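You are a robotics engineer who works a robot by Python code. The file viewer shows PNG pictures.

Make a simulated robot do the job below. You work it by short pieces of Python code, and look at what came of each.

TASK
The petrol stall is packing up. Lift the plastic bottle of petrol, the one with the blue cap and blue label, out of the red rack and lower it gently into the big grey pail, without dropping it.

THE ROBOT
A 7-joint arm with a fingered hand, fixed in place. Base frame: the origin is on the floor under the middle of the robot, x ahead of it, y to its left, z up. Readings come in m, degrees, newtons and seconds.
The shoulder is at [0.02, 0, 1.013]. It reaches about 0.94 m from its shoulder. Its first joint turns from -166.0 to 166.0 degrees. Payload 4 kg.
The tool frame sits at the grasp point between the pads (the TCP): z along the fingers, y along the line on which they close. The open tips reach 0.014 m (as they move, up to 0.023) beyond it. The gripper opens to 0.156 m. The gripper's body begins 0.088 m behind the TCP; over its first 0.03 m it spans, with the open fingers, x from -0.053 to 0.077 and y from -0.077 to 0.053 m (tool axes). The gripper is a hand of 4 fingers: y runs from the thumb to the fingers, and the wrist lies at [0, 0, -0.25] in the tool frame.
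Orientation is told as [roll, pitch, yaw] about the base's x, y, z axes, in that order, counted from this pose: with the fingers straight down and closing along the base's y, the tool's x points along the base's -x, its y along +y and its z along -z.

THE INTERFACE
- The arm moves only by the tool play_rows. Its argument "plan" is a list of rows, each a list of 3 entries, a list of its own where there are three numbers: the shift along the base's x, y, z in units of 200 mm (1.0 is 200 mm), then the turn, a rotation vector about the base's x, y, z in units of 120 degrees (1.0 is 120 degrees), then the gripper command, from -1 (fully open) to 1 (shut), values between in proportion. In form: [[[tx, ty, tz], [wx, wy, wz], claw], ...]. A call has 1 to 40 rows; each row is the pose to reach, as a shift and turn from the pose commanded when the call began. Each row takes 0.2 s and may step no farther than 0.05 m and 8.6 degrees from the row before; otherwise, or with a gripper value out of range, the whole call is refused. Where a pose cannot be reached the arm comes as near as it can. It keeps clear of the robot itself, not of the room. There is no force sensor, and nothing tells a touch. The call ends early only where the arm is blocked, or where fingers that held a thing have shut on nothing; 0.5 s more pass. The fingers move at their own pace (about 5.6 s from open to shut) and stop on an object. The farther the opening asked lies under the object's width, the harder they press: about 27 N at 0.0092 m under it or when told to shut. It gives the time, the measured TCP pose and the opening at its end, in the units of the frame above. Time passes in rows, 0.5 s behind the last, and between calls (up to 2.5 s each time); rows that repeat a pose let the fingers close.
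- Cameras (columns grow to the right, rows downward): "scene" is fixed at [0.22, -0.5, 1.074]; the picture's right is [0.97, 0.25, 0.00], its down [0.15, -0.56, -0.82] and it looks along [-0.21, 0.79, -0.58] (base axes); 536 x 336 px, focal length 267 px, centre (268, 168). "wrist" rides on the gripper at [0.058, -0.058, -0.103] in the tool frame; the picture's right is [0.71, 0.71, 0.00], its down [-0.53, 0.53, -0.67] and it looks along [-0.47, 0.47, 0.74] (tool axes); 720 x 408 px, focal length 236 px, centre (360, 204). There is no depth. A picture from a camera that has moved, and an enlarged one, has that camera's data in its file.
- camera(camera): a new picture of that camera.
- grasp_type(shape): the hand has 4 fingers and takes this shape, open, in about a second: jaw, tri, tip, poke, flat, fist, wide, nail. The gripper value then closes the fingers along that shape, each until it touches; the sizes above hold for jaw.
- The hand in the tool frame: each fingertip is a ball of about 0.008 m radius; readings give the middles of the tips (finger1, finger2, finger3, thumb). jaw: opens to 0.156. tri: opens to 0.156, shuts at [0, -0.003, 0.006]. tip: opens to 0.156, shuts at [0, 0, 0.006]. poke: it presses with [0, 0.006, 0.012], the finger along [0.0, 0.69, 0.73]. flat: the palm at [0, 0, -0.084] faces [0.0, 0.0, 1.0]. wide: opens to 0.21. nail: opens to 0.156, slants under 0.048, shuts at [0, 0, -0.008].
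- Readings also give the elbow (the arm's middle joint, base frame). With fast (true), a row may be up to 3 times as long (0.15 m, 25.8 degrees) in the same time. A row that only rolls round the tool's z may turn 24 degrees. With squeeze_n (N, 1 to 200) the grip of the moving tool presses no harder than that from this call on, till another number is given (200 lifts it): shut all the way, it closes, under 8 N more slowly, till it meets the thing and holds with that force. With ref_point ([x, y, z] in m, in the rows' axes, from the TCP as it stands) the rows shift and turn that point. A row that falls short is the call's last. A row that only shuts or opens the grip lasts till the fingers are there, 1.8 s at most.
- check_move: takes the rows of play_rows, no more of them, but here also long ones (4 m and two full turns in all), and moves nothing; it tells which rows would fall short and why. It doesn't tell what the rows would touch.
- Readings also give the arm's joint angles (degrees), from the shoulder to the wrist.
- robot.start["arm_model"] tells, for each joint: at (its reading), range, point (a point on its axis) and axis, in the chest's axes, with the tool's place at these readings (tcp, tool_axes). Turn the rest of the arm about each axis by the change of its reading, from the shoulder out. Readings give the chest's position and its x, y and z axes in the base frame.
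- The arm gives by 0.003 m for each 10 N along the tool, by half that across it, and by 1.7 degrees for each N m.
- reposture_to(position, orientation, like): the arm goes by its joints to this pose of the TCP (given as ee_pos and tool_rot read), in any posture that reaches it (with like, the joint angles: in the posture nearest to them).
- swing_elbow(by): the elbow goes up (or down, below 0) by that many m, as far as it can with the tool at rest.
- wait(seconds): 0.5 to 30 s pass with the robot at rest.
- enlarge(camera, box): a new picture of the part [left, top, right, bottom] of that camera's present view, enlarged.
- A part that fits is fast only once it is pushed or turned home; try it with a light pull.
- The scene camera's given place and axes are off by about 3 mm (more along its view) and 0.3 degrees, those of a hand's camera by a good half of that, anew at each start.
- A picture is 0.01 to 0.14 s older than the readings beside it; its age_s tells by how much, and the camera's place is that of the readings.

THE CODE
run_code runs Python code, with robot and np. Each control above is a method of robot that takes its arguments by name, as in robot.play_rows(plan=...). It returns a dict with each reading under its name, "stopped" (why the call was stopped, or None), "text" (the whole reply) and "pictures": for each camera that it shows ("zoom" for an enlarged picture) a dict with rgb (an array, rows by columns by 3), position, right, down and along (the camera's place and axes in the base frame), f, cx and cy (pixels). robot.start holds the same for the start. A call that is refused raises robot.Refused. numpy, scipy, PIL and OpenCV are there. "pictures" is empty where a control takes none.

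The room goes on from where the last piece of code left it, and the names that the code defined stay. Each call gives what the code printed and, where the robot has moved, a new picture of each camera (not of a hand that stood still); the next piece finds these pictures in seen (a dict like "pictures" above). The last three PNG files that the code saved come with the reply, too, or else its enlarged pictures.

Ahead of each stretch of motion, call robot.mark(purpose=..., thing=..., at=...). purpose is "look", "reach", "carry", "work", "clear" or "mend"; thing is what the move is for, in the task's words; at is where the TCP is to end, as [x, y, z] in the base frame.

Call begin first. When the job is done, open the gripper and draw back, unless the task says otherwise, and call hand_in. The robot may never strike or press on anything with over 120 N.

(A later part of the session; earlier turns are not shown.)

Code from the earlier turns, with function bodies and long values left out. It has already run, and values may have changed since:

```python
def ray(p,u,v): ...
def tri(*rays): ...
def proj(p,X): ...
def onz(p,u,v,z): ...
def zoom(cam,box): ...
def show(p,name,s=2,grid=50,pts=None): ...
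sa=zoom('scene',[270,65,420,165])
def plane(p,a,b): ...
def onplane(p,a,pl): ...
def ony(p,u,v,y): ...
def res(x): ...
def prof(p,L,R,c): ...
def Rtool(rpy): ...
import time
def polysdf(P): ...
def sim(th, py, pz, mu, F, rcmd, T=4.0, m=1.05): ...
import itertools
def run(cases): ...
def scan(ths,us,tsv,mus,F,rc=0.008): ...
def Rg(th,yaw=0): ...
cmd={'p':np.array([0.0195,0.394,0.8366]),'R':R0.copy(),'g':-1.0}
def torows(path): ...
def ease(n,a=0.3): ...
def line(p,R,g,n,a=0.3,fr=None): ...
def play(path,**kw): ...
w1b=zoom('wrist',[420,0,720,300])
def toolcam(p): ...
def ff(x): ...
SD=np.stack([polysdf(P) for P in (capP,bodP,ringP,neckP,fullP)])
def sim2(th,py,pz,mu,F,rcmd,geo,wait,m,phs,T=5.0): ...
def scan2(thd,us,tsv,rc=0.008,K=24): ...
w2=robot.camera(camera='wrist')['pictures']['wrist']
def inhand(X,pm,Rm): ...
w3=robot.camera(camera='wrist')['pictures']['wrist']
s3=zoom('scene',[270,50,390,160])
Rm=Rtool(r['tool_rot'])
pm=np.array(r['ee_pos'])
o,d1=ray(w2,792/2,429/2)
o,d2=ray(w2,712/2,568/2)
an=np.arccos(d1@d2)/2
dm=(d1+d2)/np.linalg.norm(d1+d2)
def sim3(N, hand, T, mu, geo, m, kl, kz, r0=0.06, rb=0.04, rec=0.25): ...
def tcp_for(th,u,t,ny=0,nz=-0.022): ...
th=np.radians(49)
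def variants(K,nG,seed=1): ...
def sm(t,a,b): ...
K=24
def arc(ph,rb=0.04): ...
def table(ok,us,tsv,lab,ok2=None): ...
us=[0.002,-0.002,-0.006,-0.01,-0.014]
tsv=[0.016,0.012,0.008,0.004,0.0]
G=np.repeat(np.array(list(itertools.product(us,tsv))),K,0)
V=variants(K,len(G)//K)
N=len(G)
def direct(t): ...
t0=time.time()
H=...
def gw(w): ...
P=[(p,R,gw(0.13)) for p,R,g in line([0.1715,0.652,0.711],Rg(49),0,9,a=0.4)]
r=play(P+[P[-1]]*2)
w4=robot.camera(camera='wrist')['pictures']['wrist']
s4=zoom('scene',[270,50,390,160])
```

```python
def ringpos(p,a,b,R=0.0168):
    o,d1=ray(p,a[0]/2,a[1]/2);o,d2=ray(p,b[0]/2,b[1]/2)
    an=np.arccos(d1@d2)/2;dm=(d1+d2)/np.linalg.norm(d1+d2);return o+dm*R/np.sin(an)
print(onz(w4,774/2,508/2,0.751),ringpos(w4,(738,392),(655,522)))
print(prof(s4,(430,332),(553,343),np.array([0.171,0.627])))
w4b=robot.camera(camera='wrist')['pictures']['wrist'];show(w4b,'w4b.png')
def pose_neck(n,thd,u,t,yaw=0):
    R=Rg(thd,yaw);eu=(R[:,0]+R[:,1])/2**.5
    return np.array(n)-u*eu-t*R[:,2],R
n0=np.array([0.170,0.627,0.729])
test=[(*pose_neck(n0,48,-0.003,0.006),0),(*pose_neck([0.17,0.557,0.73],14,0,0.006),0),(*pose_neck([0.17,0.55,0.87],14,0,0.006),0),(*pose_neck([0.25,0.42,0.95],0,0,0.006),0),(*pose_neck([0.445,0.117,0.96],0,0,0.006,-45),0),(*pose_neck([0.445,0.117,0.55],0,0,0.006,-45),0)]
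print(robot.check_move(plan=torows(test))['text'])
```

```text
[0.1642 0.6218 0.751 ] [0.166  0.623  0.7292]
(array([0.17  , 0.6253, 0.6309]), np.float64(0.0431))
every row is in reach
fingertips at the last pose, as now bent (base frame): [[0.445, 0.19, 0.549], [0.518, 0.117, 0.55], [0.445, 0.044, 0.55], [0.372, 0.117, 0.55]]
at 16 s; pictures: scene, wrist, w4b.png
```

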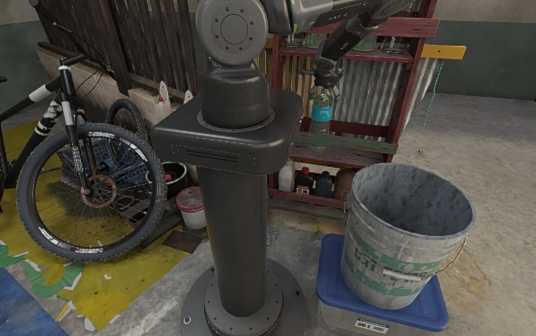

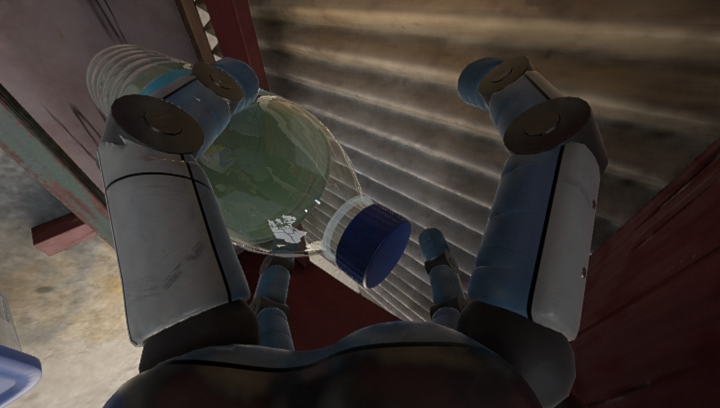

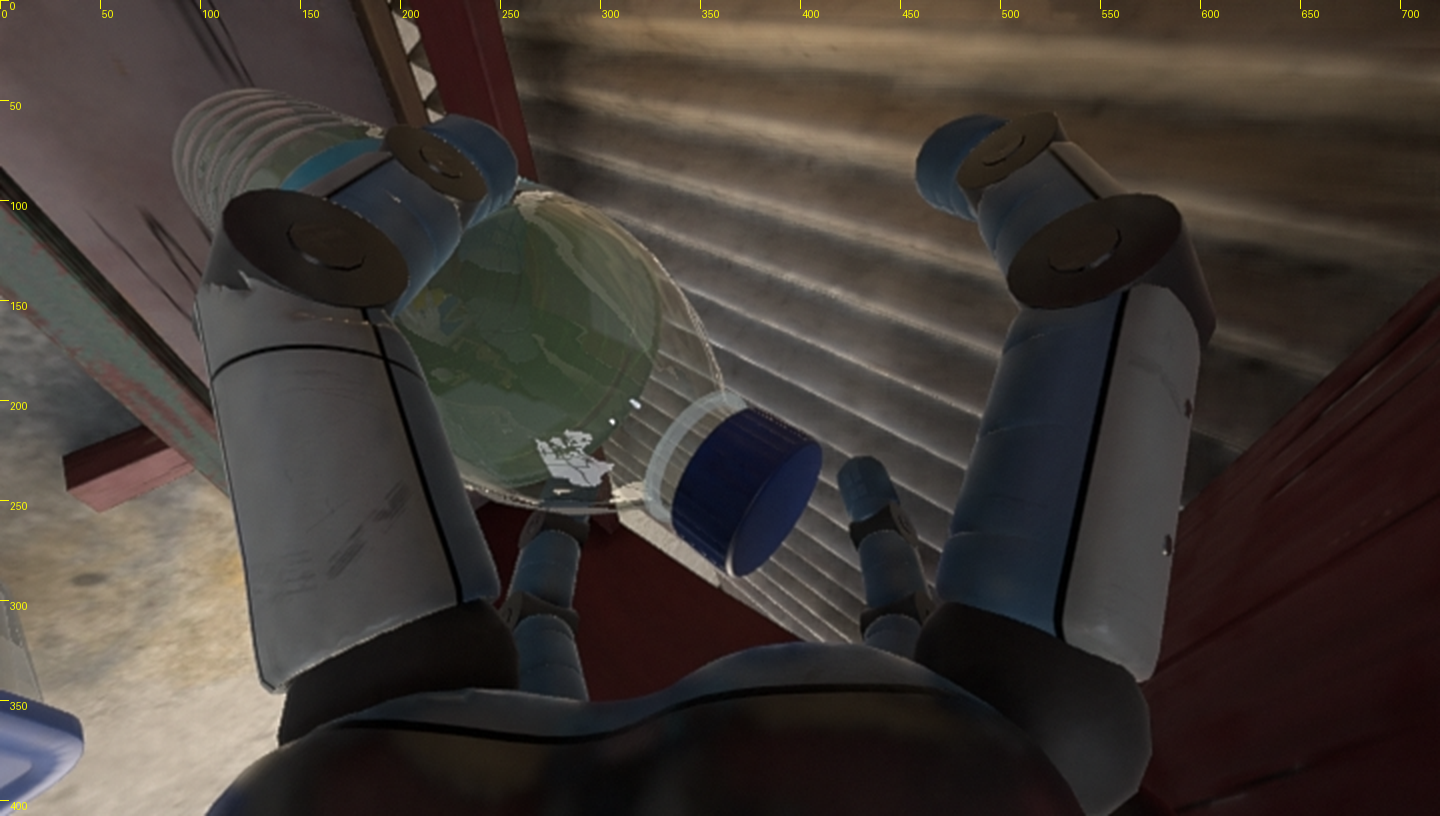

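```python
n0=np.array([0.169,0.6255,0.7285])
pc,Rc=pose_neck(n0,47,-0.002,0.007)
robot.mark(purpose='reach',thing='plastic bottle of petrol',at=pc.tolist())
P=line(pc,Rc,0,7,a=0.4)
P=[(p,R,gw(0.13) if i<3 else gw(0.036)) for i,(p,R,g) in enumerate(P)]
r=play(P+[P[-1]]*2,squeeze_n=5)
w5=robot.camera(camera='wrist')['pictures']['wrist'];show(w5,'w5.png')
s5=zoom('scene',[270,50,390,160]); show(s5,'s5.png')
```

```text
clock: 18.4
ee_pos: [0.1686, 0.6212, 0.7348]
tool_rot: [37.2, 31.0, -34.3]
width: 0.0548
shape: jaw
fingertips: [[0.0257, -0.0002, 0.0061], [0.0001, 0.026, 0.0065], [-0.0408, 0.0024, 0.0055], [-0.0008, -0.0383, 0.006]]
joint angles: [-25.4, 68.4, 56.7, 106.0, 41.1, -23.8, -51.6]
elbow: [0.2883, 0.165, 1.112]
joints allow a turn about the tool's z of: [270.0, -260.0]
chest position: [-0.001, -0.0017, 1.0131]
chest axes: [[1.0, 0.0, 0.0], [0.0, 1.0, 0.0001], [0.0, -0.0001, 1.0]]
stopped None
cmd [0.169  0.6217 0.7347] err [-0.0004 -0.0005  0.0001] rot err [-0.0598 -0.1298 -0.0204]
at 18 s; pictures: scene, wrist, w5.png, s5.png
```

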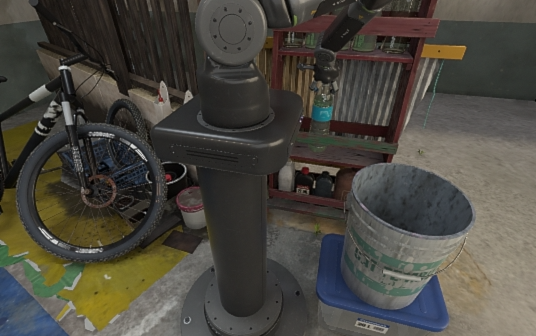

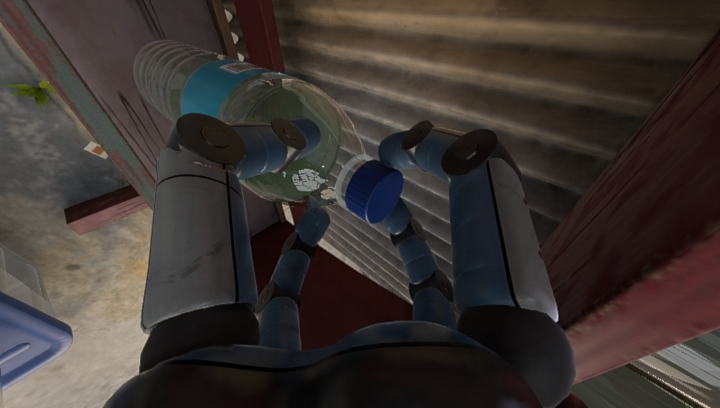

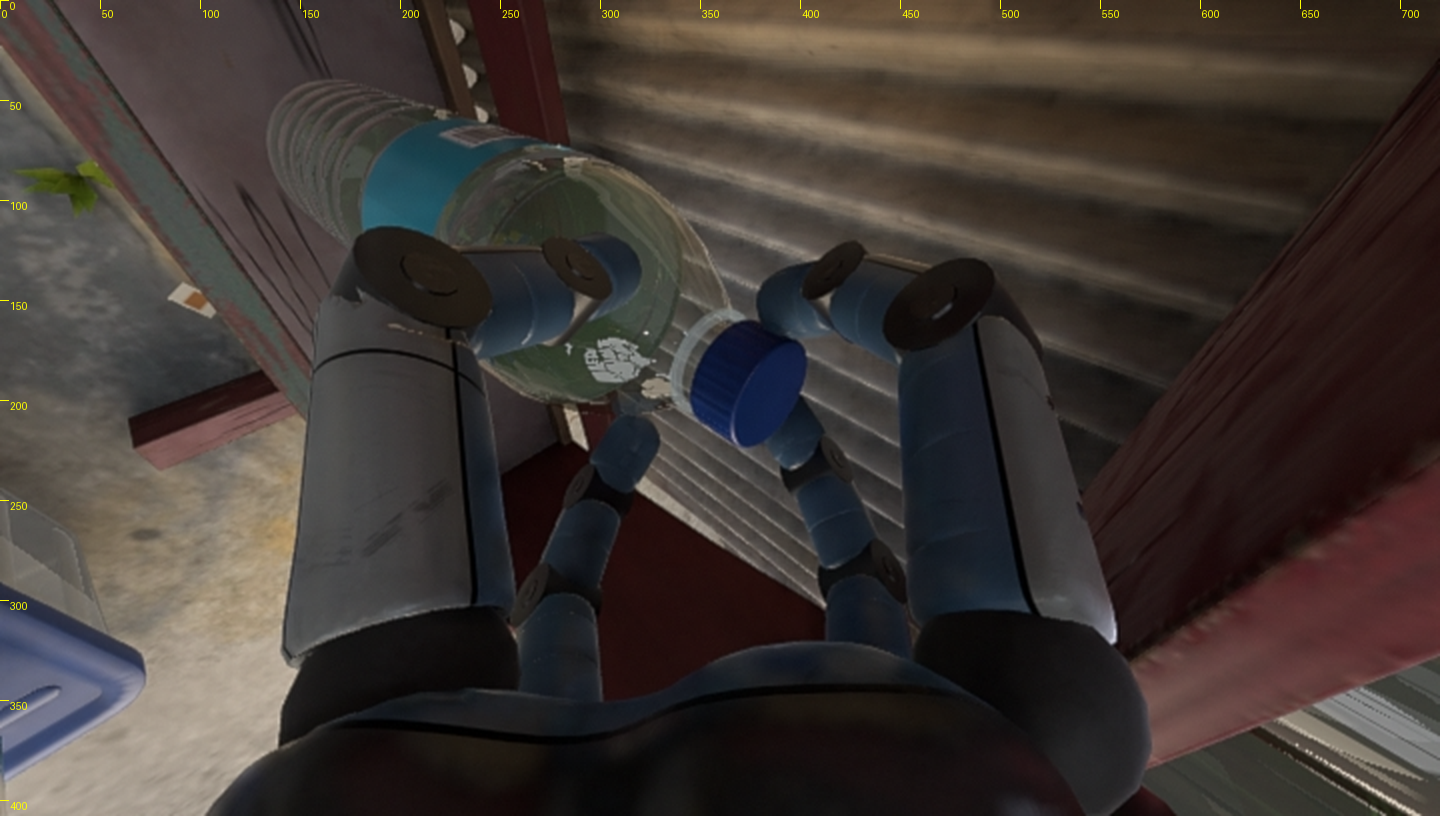

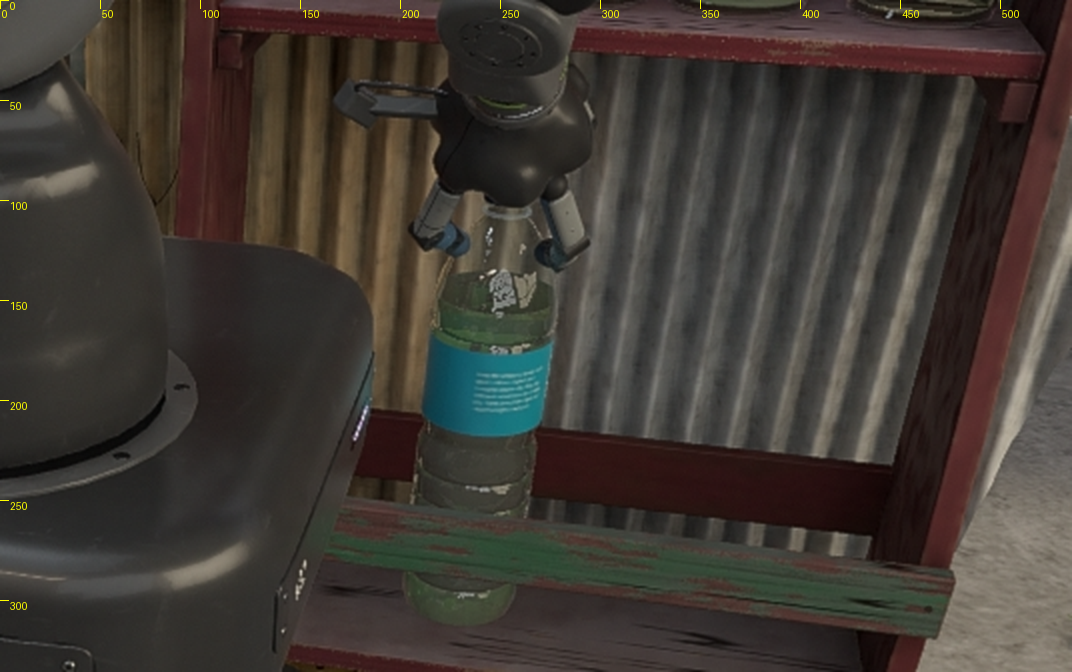

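```python
pl=plane(w1b,(1247,0),(1085,266));E=[onplane(w5,a,pl) for a in [(1140,657),(1440,452)]];print('upper shelf edge',E)
print('ring',ringpos(w5,(733,309),(682,412)))
ey,ezz=np.mean(E,0)[1:]
P=[]
for s in ease(14,0.35):
    ny,nz=arc(np.radians(12)*s);n=n0+[0,ny,nz+0.022];thd=47-34*s
    p,R=pose_neck(n,thd,-0.002*(1-s),0.007-0.001*s-0.002*np.sin(np.pi*s));P.append((p,R,gw(0.036)))
cl=[(ey-p[1])*(-R[2,2])+(ezz-p[2])*R[1,2] for p,R,g in P];print(np.round(cl,3))
assert min(cl)>0.056
robot.mark(purpose='work',thing='plastic bottle of petrol',at=P[-1][0].tolist())
r=play(P)
w6=robot.camera(camera='wrist')['pictures']['wrist'];show(w6,'w6.png')
s6=zoom('scene',[270,50,390,160]); show(s6,'s6.png')
```

```text
upper shelf edge [array([0.1545, 0.6039, 0.8316]), array([0.1136, 0.604 , 0.8312])]
ring [0.1686 0.6255 0.7269]
[0.059 0.058 0.058 0.057 0.057 0.058 0.059 0.06  0.061 0.063 0.064 0.065
 0.065 0.065]
clock: 20.9
ee_pos: [0.1685, 0.5731, 0.7346]
tool_rot: [14.7, 14.2, -43.2]
width: 0.0379
shape: jaw
fingertips: [[0.0159, -0.0008, 0.0045], [0.0002, 0.0163, 0.0039], [-0.0273, 0.0001, 0.0055], [0.0007, -0.027, 0.0049]]
joint angles: [-35.4, 56.7, 50.3, 97.7, 115.1, -34.1, -108.4]
elbow: [0.235, 0.1921, 1.1733]
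joints allow a turn about the tool's z of: [310.0, -70.0]
chest position: [-0.001, -0.0016, 1.0131]
chest axes: [[1.0, 0.0, 0.0], [0.0, 1.0, 0.0], [0.0, 0.0, 1.0]]
stopped in row 10: the held thing left the tool; the commanded pose is now the measured one
stopped stopped in row 10: the held thing left the tool; the commanded pose is now the measured one
cmd [0.169  0.5592 0.7359] err [-0.0005  0.0139 -0.0013] rot err [ 7.329  -0.0311 -0.0441]
at 21 s; pictures: scene, wrist, w6.png, s6.png
```

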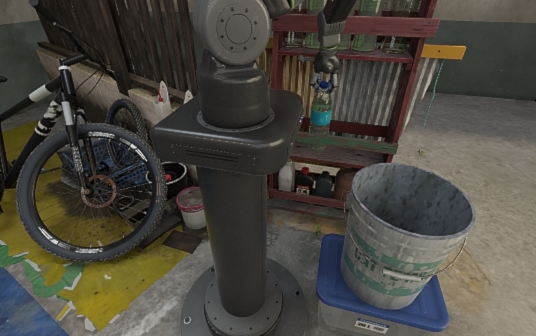

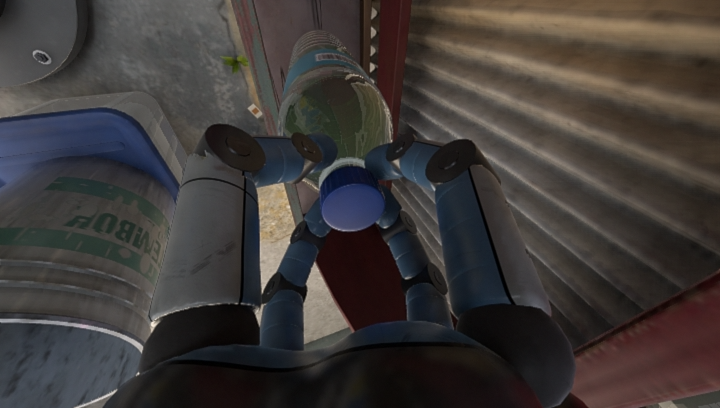

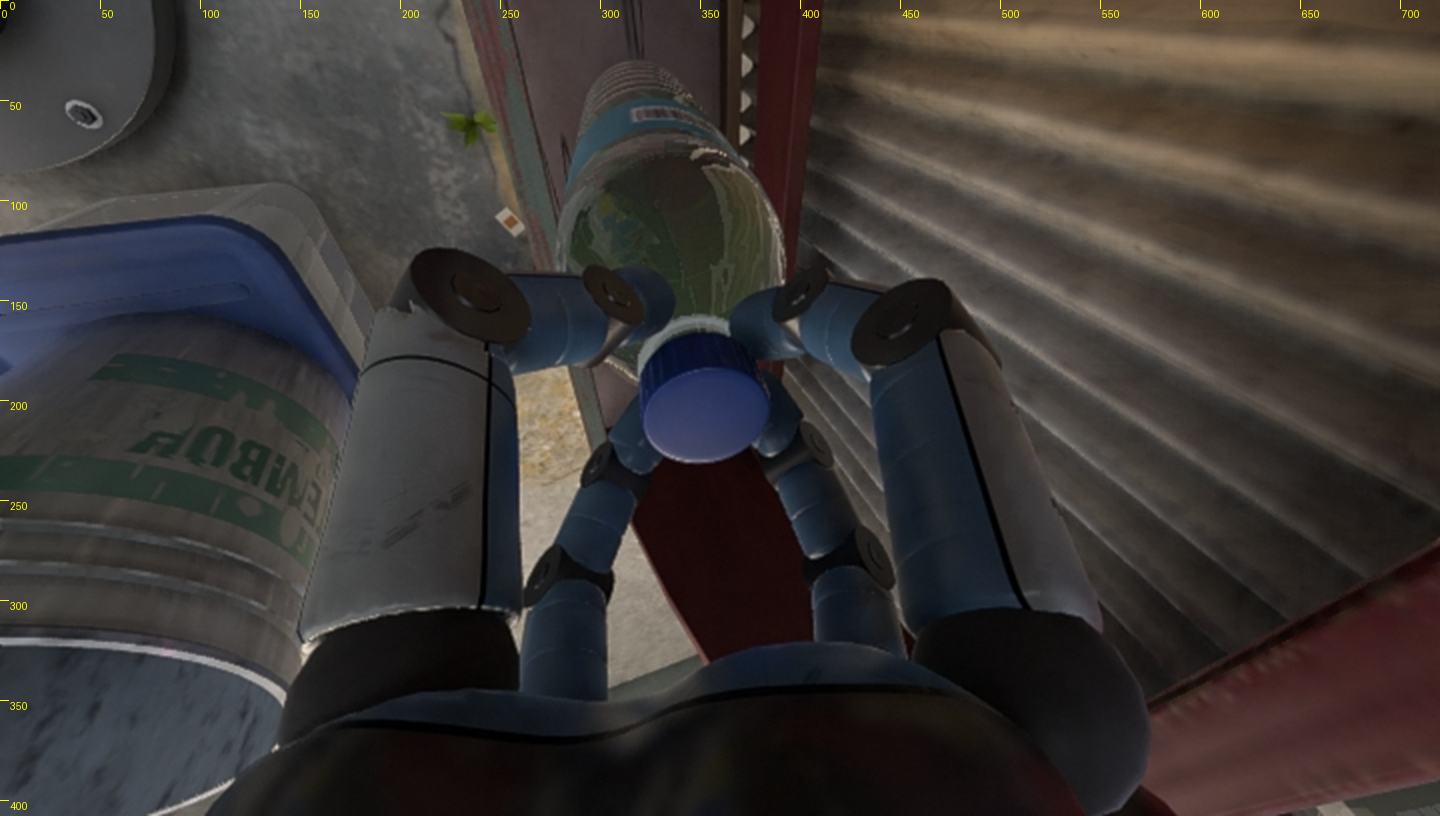

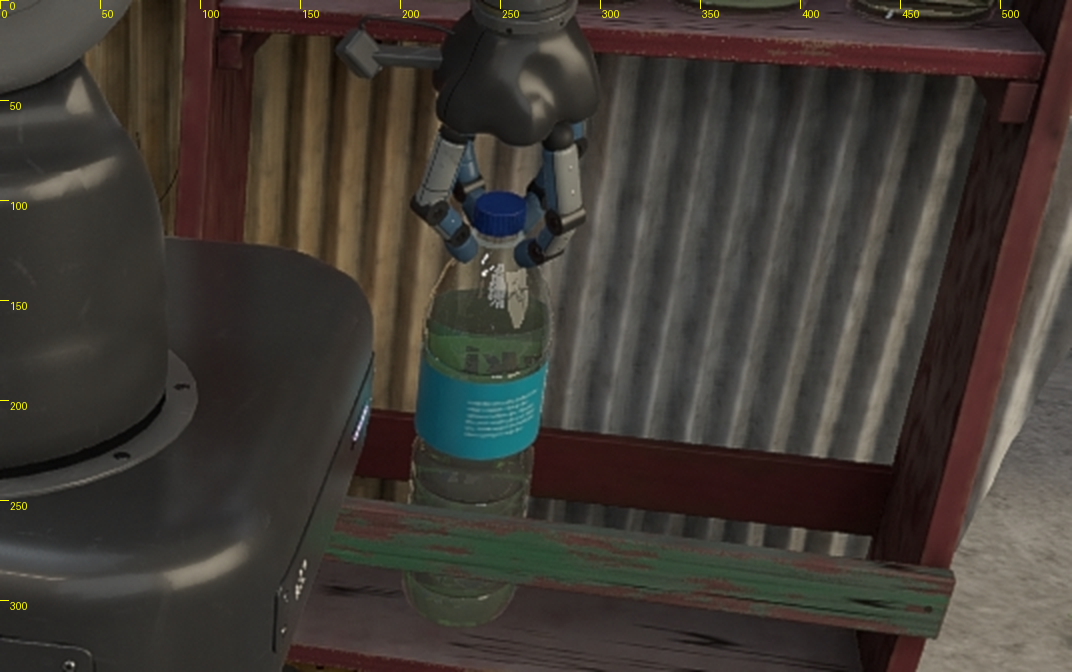

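```python
cmd['p']=np.array(r['ee_pos']);cmd['R']=Rtool(r['tool_rot'])
w6a=zoom('wrist',[280,120,430,250]);show(w6a,'w6a.png')
print('cap top',ringpos(w6,(644,416),(770,410),0.0163),'ring',ringpos(w6,(638,364),(752,358)))
for yaw in (0,-30,-60,30):
    test=[([0.169,0.561,0.7345],Rg(13),1),([0.169,0.54,0.875],Rg(13),1),([0.25,0.42,0.95],Rg(0,yaw/3),1),([0.445,0.117,0.96],Rg(0,yaw),1),([0.445,0.117,0.55],Rg(0,yaw),1)]
    print(yaw,robot.check_move(plan=torows(test))['text'])
```

```text
cap top [0.1702 0.5663 0.7461] ring [0.1702 0.5704 0.7233]
0 every row is in reach
fingertips at the last pose, as now bent (base frame): [[0.434, 0.128, 0.547], [0.457, 0.129, 0.547], [0.465, 0.098, 0.546], [0.427, 0.098, 0.546]]
-30 every row is in reach
fingertips at the last pose, as now bent (base frame): [[0.441, 0.133, 0.547], [0.461, 0.122, 0.547], [0.453, 0.09, 0.546], [0.42, 0.11, 0.546]]
-60 every row is in reach
fingertips at the last pose, as now bent (base frame): [[0.449, 0.133, 0.547], [0.461, 0.113, 0.547], [0.438, 0.09, 0.546], [0.42, 0.124, 0.546]]
30 would fall short: row 4, 5 (row 4: joint 6, 7 at its end (1 is at the shoulder); short by 0.064 m and 4.0 degrees; another posture of the arm reaches the last pose)
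fingertips at the last pose, as now bent (base frame): [[0.43, 0.121, 0.547], [0.45, 0.133, 0.547], [0.473, 0.11, 0.546], [0.439, 0.091, 0.546]]
at 21 s; pictures: scene, wrist, w6a.png
```

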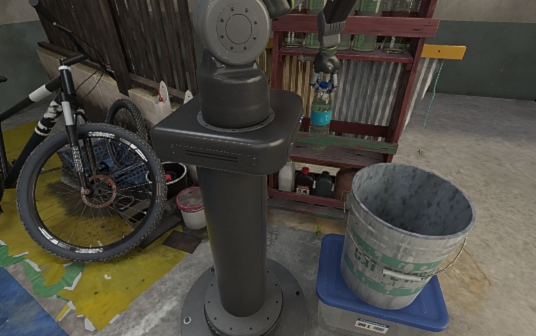

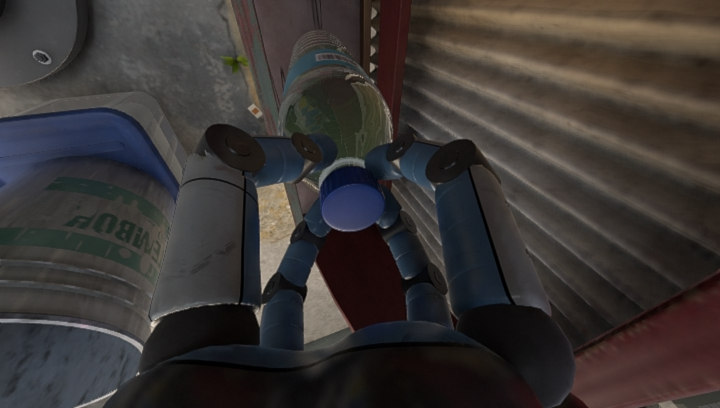

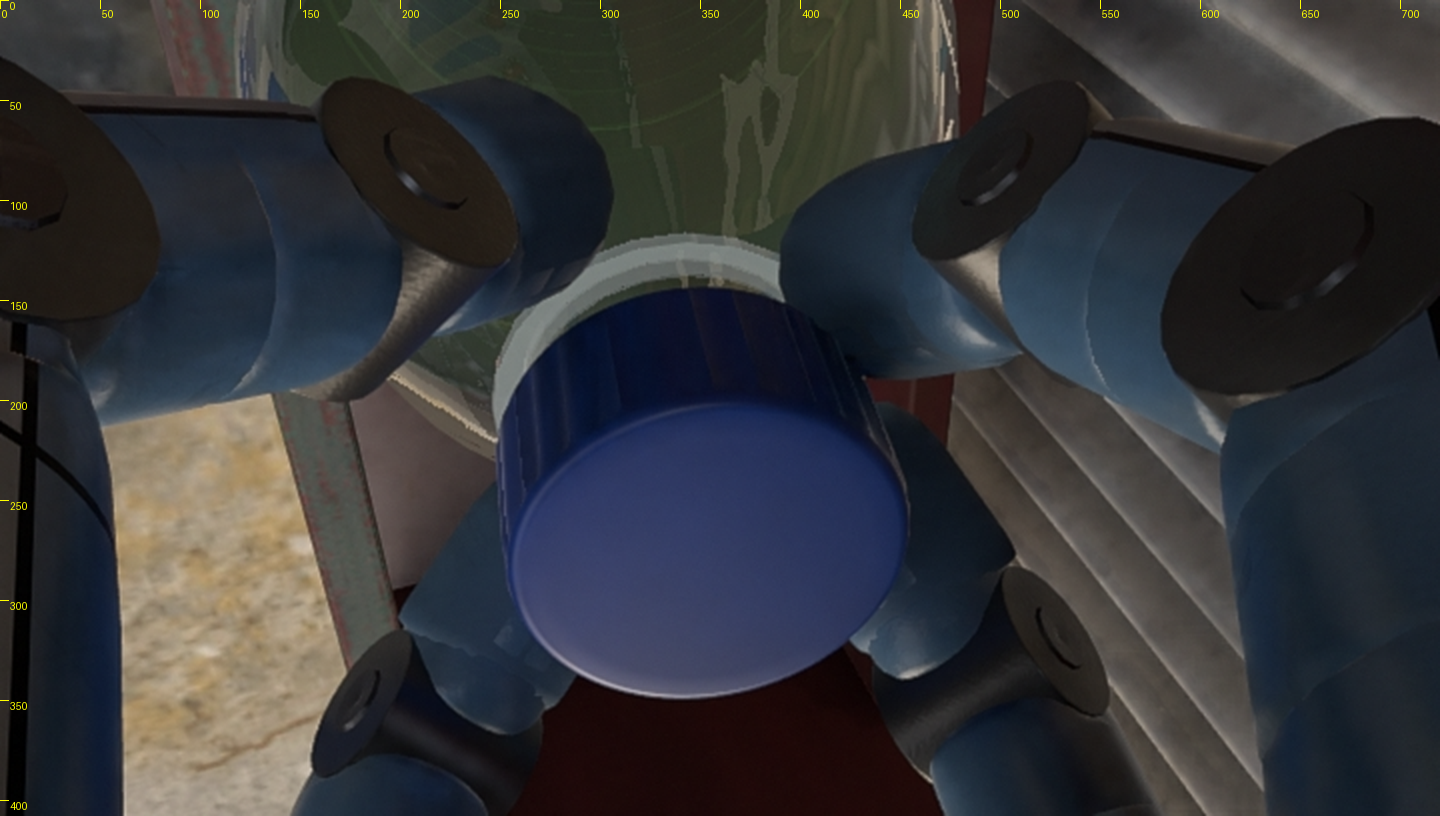

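```python
robot.mark(purpose='reach',thing='plastic bottle of petrol',at=[0.169,0.562,0.7345])
P=[(p,R,1) for p,R,g in line([0.169,0.562,0.7345],Rg(13),1,5,a=0.4)]
r=play(P)
if r['stopped'] is None:
    r=play([P[-1]]*2,squeeze_n=30)
w7=zoom('wrist',[280,120,430,250]);show(w7,'w7.png')
s7=zoom('scene',[270,50,390,160]); show(s7,'s7.png')
```

```text
clock: 22.6
ee_pos: [0.1698, 0.5624, 0.7344]
tool_rot: [9.3, 9.2, -44.4]
width: 0.0326
shape: jaw
fingertips: [[0.0141, -0.0003, 0.0051], [-0.0003, 0.0143, 0.0035], [-0.0257, 0.0, 0.0048], [-0.0005, -0.0261, 0.0059]]
joint angles: [-36.3, 58.8, 52.3, 93.4, 120.1, -44.1, -113.7]
elbow: [0.2388, 0.1958, 1.1629]
joints allow a turn about the tool's z of: [310.0, -60.0]
chest position: [-0.001, -0.0016, 1.0131]
chest axes: [[1.0, 0.0, 0.0], [0.0, 1.0, 0.0], [0.0, 0.0, 1.0]]
stopped None
cmd [0.169  0.562  0.7345] err [ 0.0008  0.0004 -0.0001] rot err [ 0.0531  0.0144 -0.1483]
clock: 23.7
ee_pos: [0.1683, 0.5624, 0.7364]
tool_rot: [9.5, 9.1, -44.3]
width: 0.0308
shape: jaw
fingertips: [[0.0119, -0.0007, 0.0044], [0.0005, 0.0124, 0.004], [-0.0246, 0.0012, 0.0056], [0.0002, -0.0239, 0.0053]]
joint angles: [-36.4, 58.5, 52.2, 93.5, 119.9, -44.1, -113.3]
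elbow: [0.2378, 0.1957, 1.1631]
joints allow a turn about the tool's z of: [310.0, -60.0]
chest position: [-0.001, -0.0016, 1.0131]
chest axes: [[1.0, 0.0, 0.0], [0.0, 1.0, 0.0], [0.0, 0.0, 1.0]]
stopped None
cmd [0.169  0.562  0.7345] err [-0.0007  0.0004  0.0019] rot err [ 0.1247 -0.1951 -0.08  ]
at 24 s; pictures: scene, wrist, w7.png, s7.png
```

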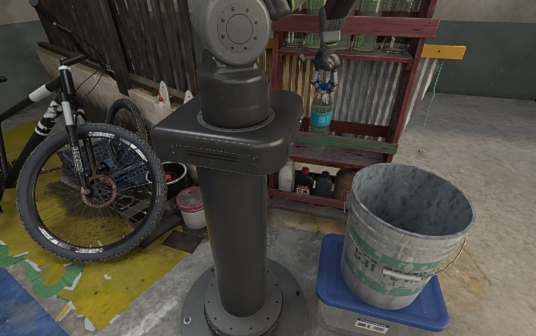

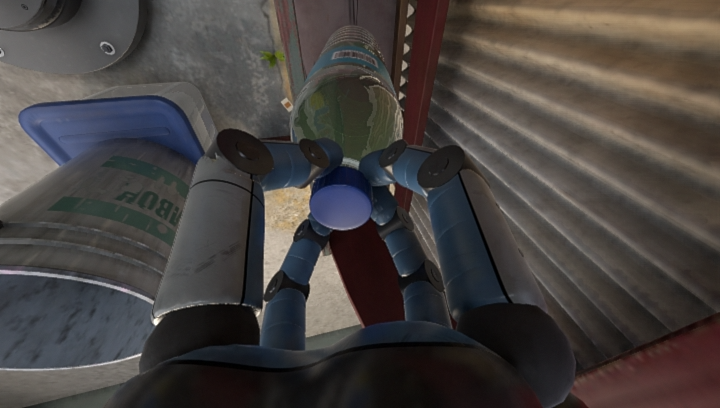

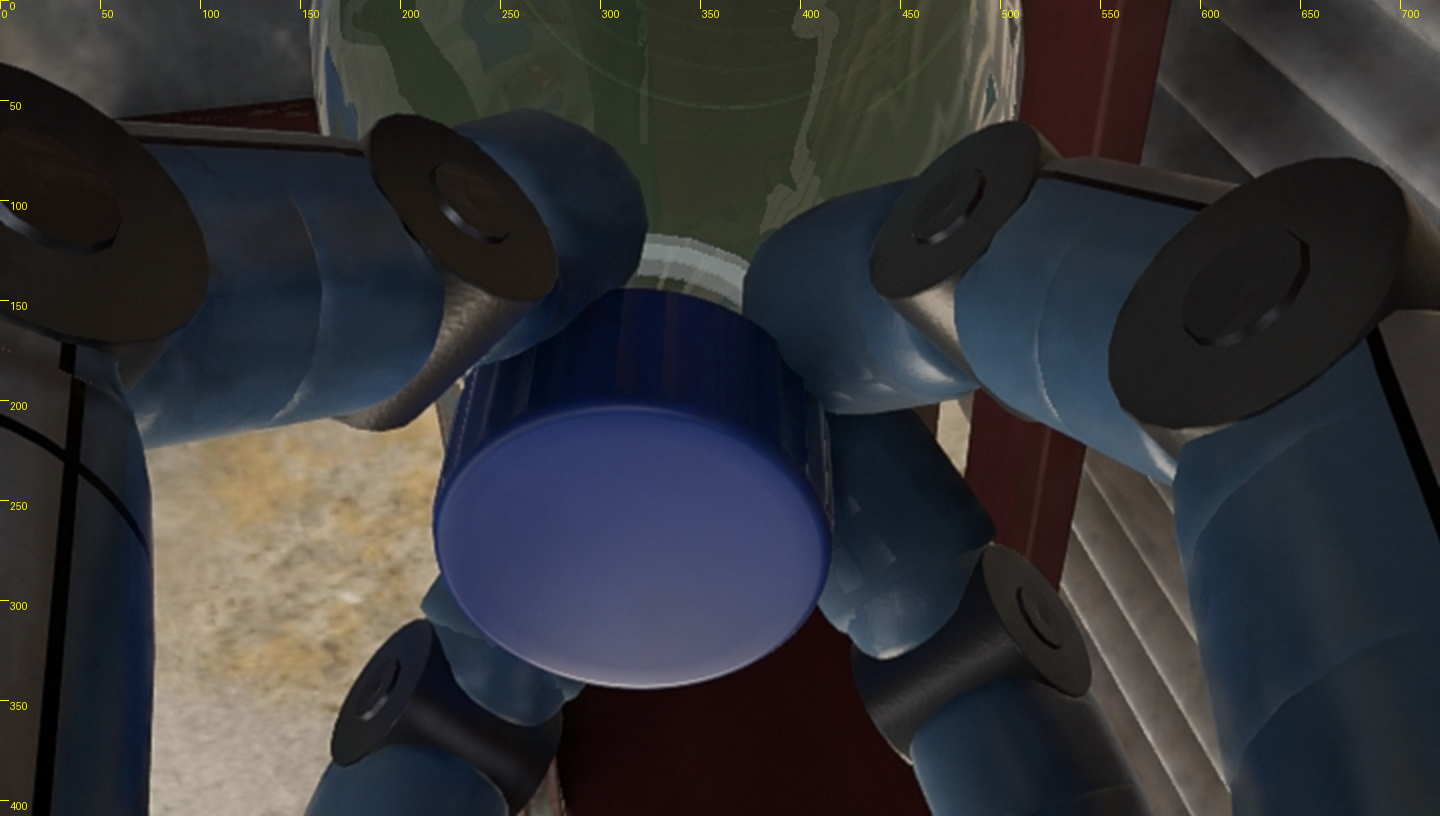

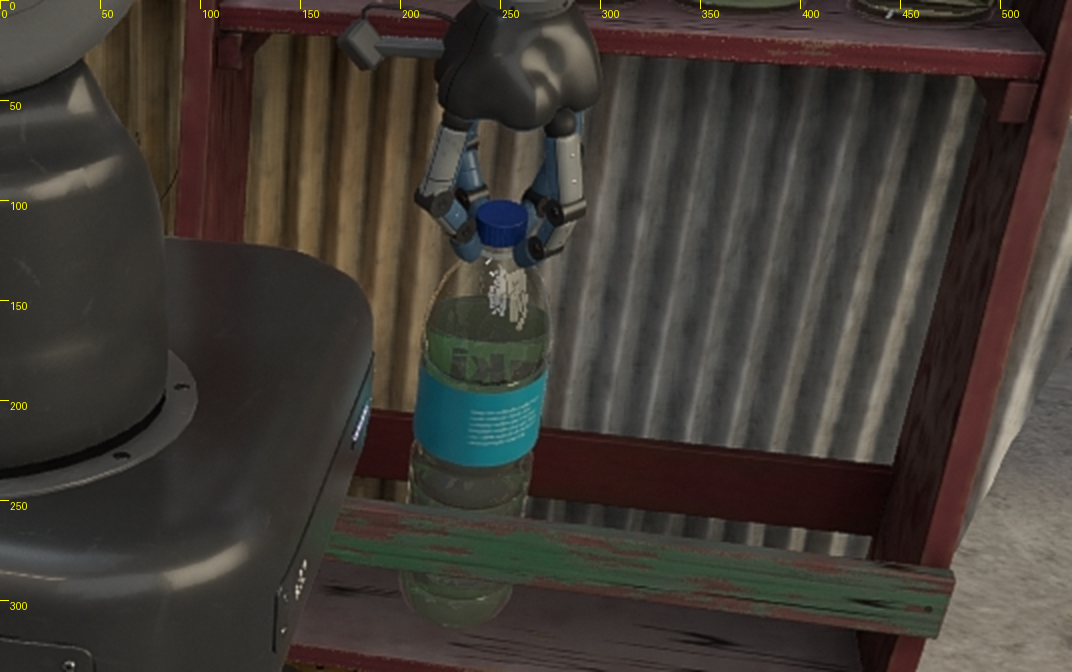

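```python
robot.mark(purpose='carry',thing='plastic bottle of petrol',at=[0.445,0.12,0.56])
r=play(line([0.169,0.559,0.760],Rg(14),1,6,a=0.45))
w8=robot.camera(camera='wrist')['pictures']['wrist'];show(w8,'w8.png')
w8a=zoom('wrist',[280,120,430,250]);show(w8a,'w8a.png')
s8=zoom('scene',[270,50,390,160]); show(s8,'s8.png')
```

```text
clock: 26.0
ee_pos: [0.1698, 0.5584, 0.76]
tool_rot: [9.8, 9.9, -44.3]
width: 0.0301
shape: jaw
fingertips: [[0.011, 0.0003, 0.0034], [0.0005, 0.0124, 0.004], [-0.0246, 0.0012, 0.0056], [-0.0001, -0.0234, 0.0045]]
joint angles: [-34.0, 56.2, 54.8, 95.2, 121.4, -45.0, -114.1]
elbow: [0.2388, 0.1822, 1.1763]
joints allow a turn about the tool's z of: [310.0, -60.0]
chest position: [-0.001, -0.0014, 1.0131]
chest axes: [[1.0, 0.0, 0.0], [0.0, 1.0, -0.0002], [0.0, 0.0002, 1.0]]
stopped None
cmd [0.169 0.559 0.76 ] err [ 0.0008 -0.0006  0.    ] rot err [-0.1052  0.1725 -0.1297]
at 26 s; pictures: scene, wrist, w8.png, w8a.png, s8.png
```

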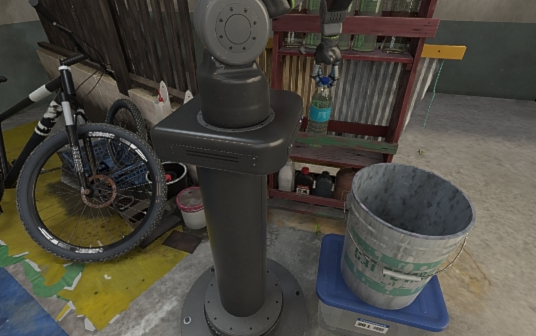

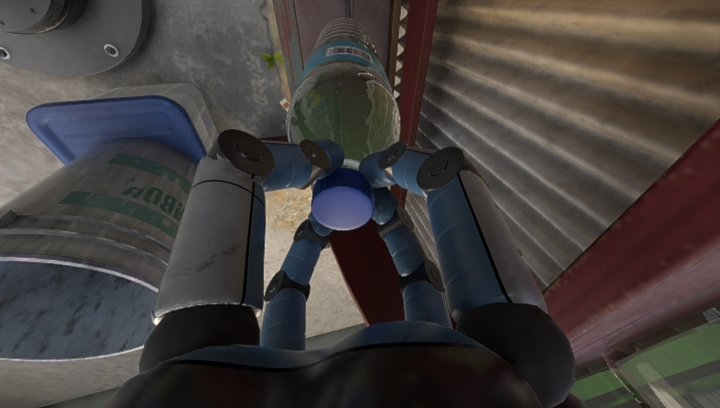

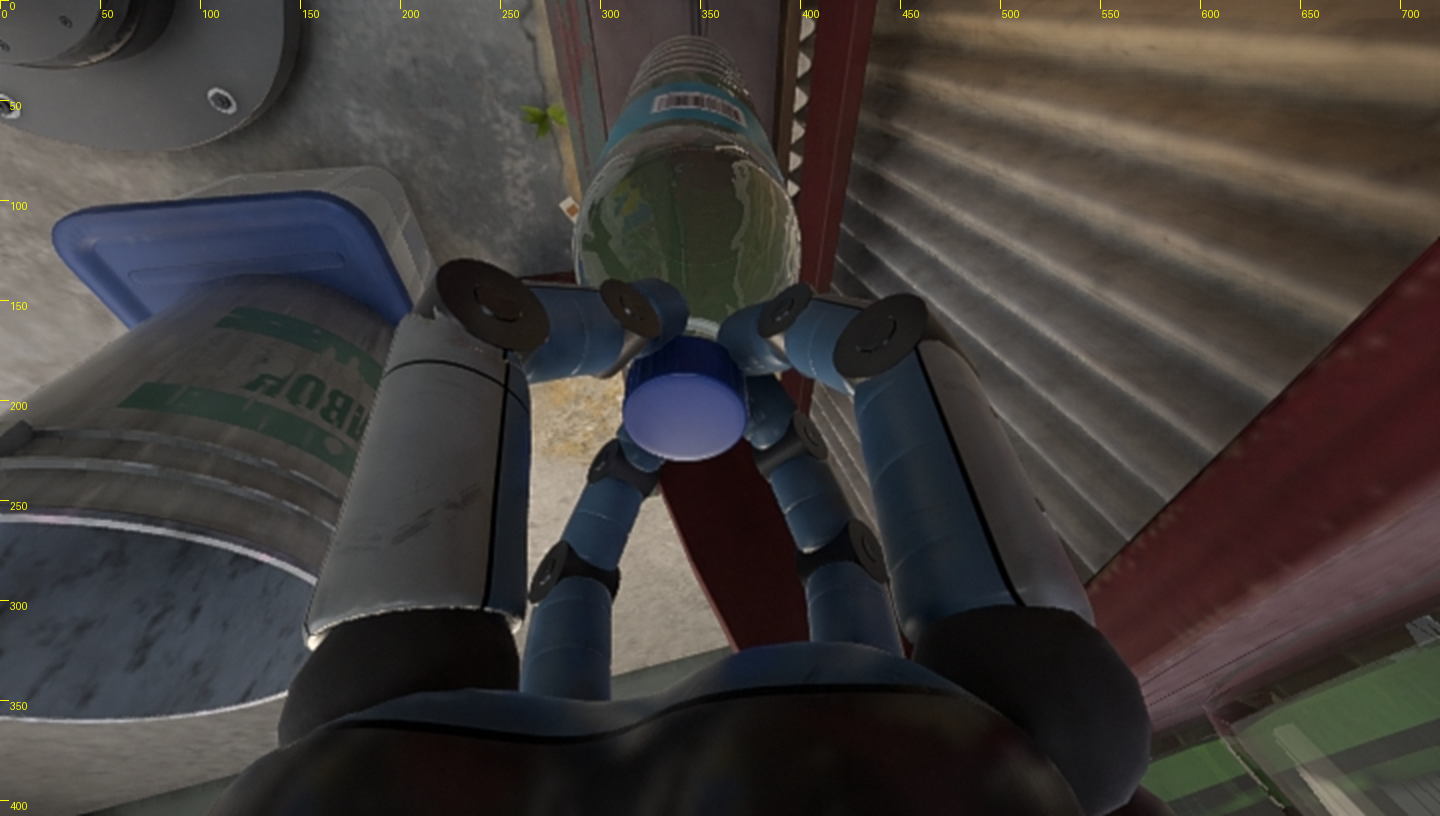

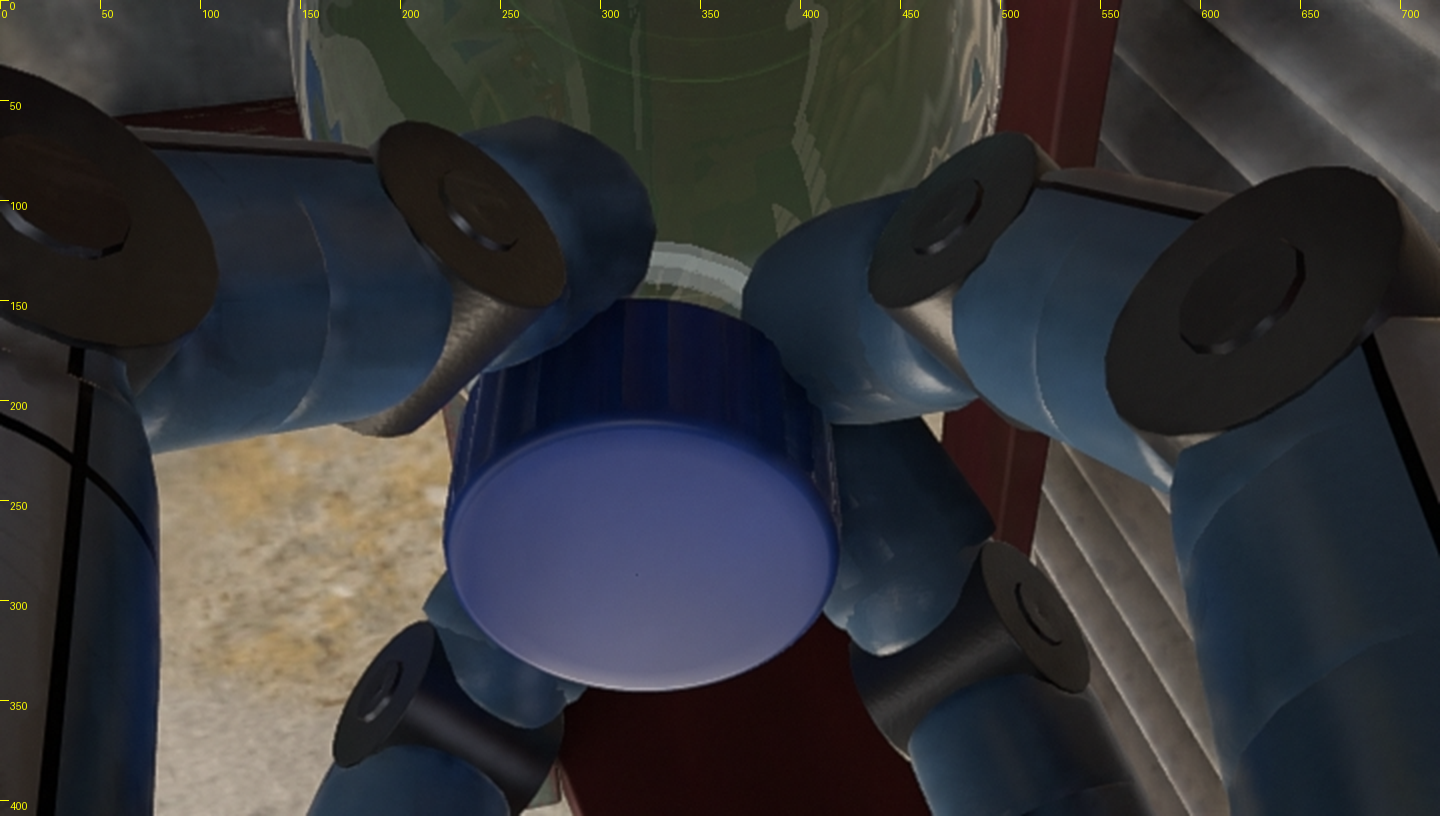

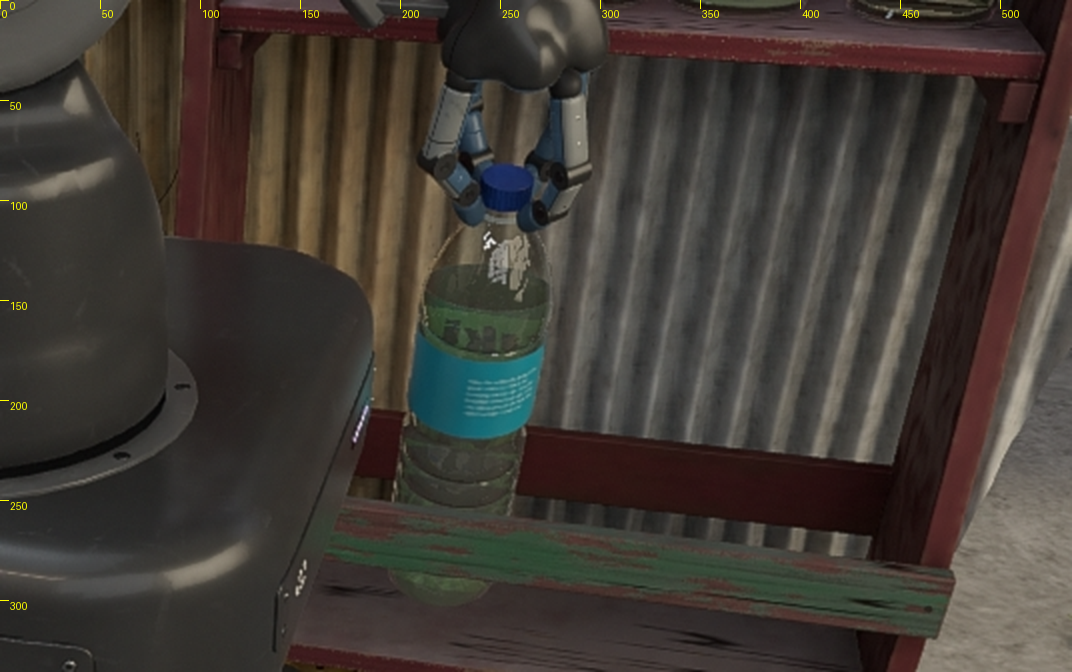

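```python
Rm=Rtool(r['tool_rot']);pm=np.array(r['ee_pos'])
pl1=plane(s8,(507,175),(452,500));pl2=plane(w8,(686,415),(686,36))
ax=np.cross(pl1[1],pl2[1]);ax/=np.linalg.norm(ax);ax*=np.sign(ax[2])
top=ringpos(w8a,(445,556),(838,556),0.0163)
print('axis',ax,np.degrees(np.arctan2(ax[:2],ax[2])),'top',top,'in hand',Rm.T@(top-pm),Rm.T@ax,'base',top-0.33*ax)
def bottle_pts(top,ax,levels=((0,0.016),(0.112,0.043),(0.171,0.043),(0.315,0.043),(0.33,0.035))):
    e1=np.cross(ax,[0,1,0]);e1/=np.linalg.norm(e1);e2=np.cross(ax,e1)
    return np.array([top-d*ax+rr*(np.cos(a)*e1+np.sin(a)*e2) for d,rr in levels for a in np.linspace(0,2*np.pi,24,endpoint=False)])
rail=np.array([[x,y,0.537] for x in np.arange(0.05,0.4,0.02) for y in (0.529,0.548)])
show(w8,'w8.png',pts=np.r_[bottle_pts(top,ax),rail]);show(s8,'s8.png',pts=np.r_[bottle_pts(top,ax),rail]-[0,0,0.006])
```

```text
axis [ 0.0517 -0.1891  0.9806] [  3.0192 -10.9132] top [0.1718 0.547  0.7708] in hand [-0.0074 -0.0046 -0.0133] [ 0.002   0.0716 -0.9974] base [0.1547 0.6094 0.4472]
at 26 s; pictures: w8.png, s8.png
```

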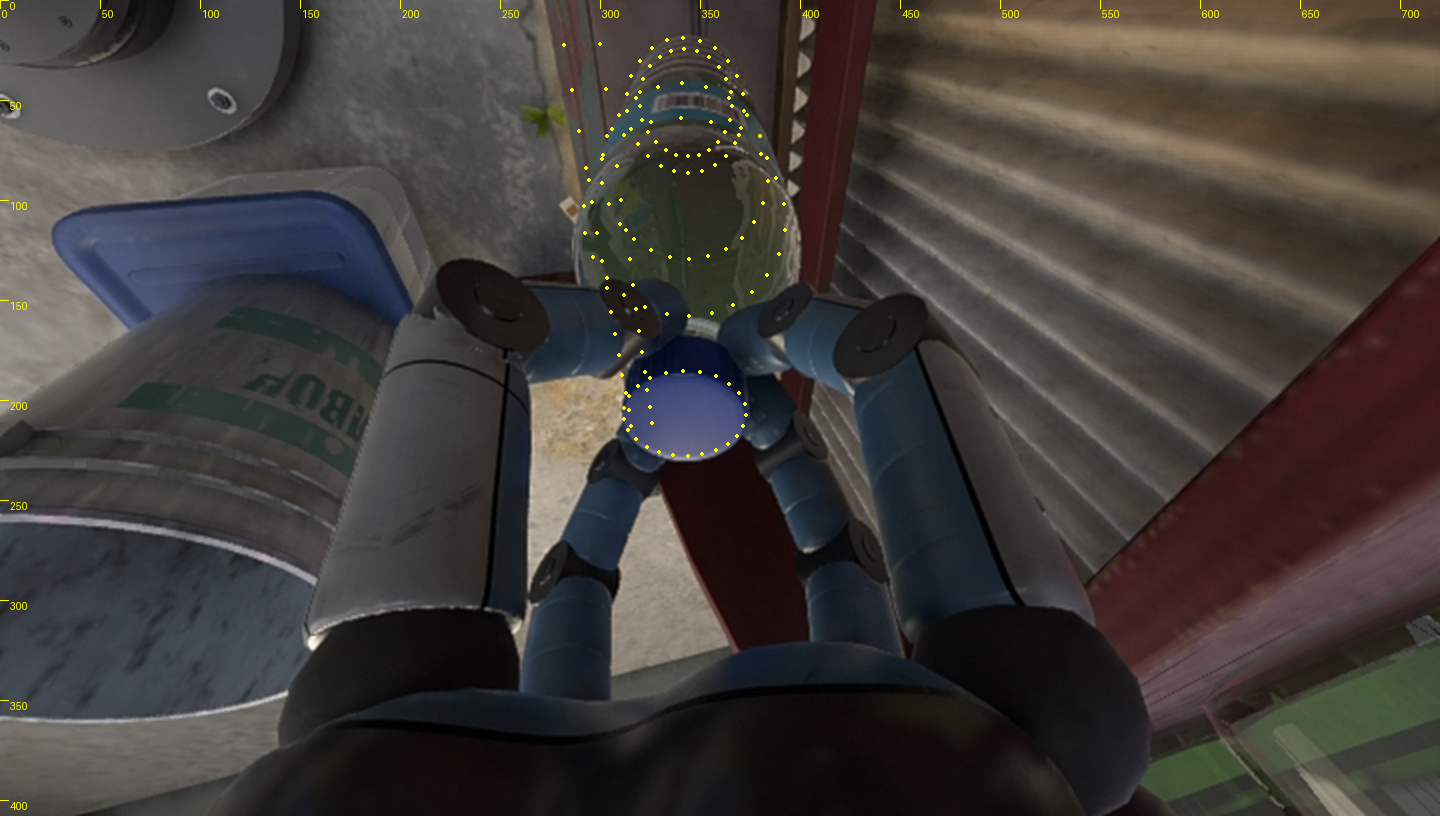

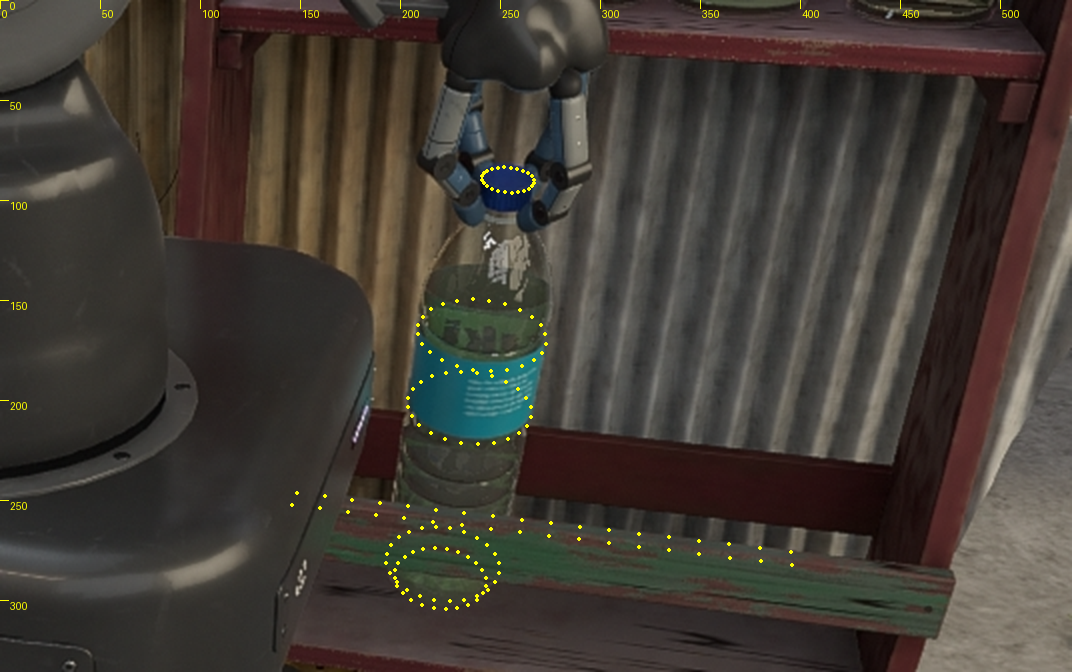

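```python
r=play(line([0.171,0.550,0.888],Rg(17),1,13,a=0.35))
w9=robot.camera(camera='wrist')['pictures']['wrist'];show(w9,'w9.png')
w9a=zoom('wrist',[280,120,430,250]);show(w9a,'w9a.png')
s9=zoom('scene',[260,20,400,150]); show(s9,'s9.png')
```

```text
clock: 29.0
ee_pos: [0.1713, 0.5505, 0.8893]
tool_rot: [12.2, 11.8, -43.8]
width: 0.0303
shape: jaw
fingertips: [[0.011, 0.0003, 0.0034], [0.0, 0.0107, 0.0042], [-0.0246, 0.0012, 0.0056], [-0.0001, -0.0234, 0.0045]]
joint angles: [-24.4, 45.2, 67.4, 96.8, 130.8, -52.9, -119.6]
elbow: [0.2249, 0.1286, 1.2327]
joints allow a turn about the tool's z of: [310.0, -60.0]
chest position: [-0.001, -0.0014, 1.0131]
chest axes: [[1.0, 0.0, 0.0], [0.0, 1.0, -0.0002], [0.0, 0.0002, 1.0]]
stopped None
cmd [0.171 0.55  0.888] err [0.0003 0.0005 0.0013] rot err [-0.0899 -0.0957 -0.0798]
at 29 s; pictures: scene, wrist, w9.png, w9a.png, s9.png
```

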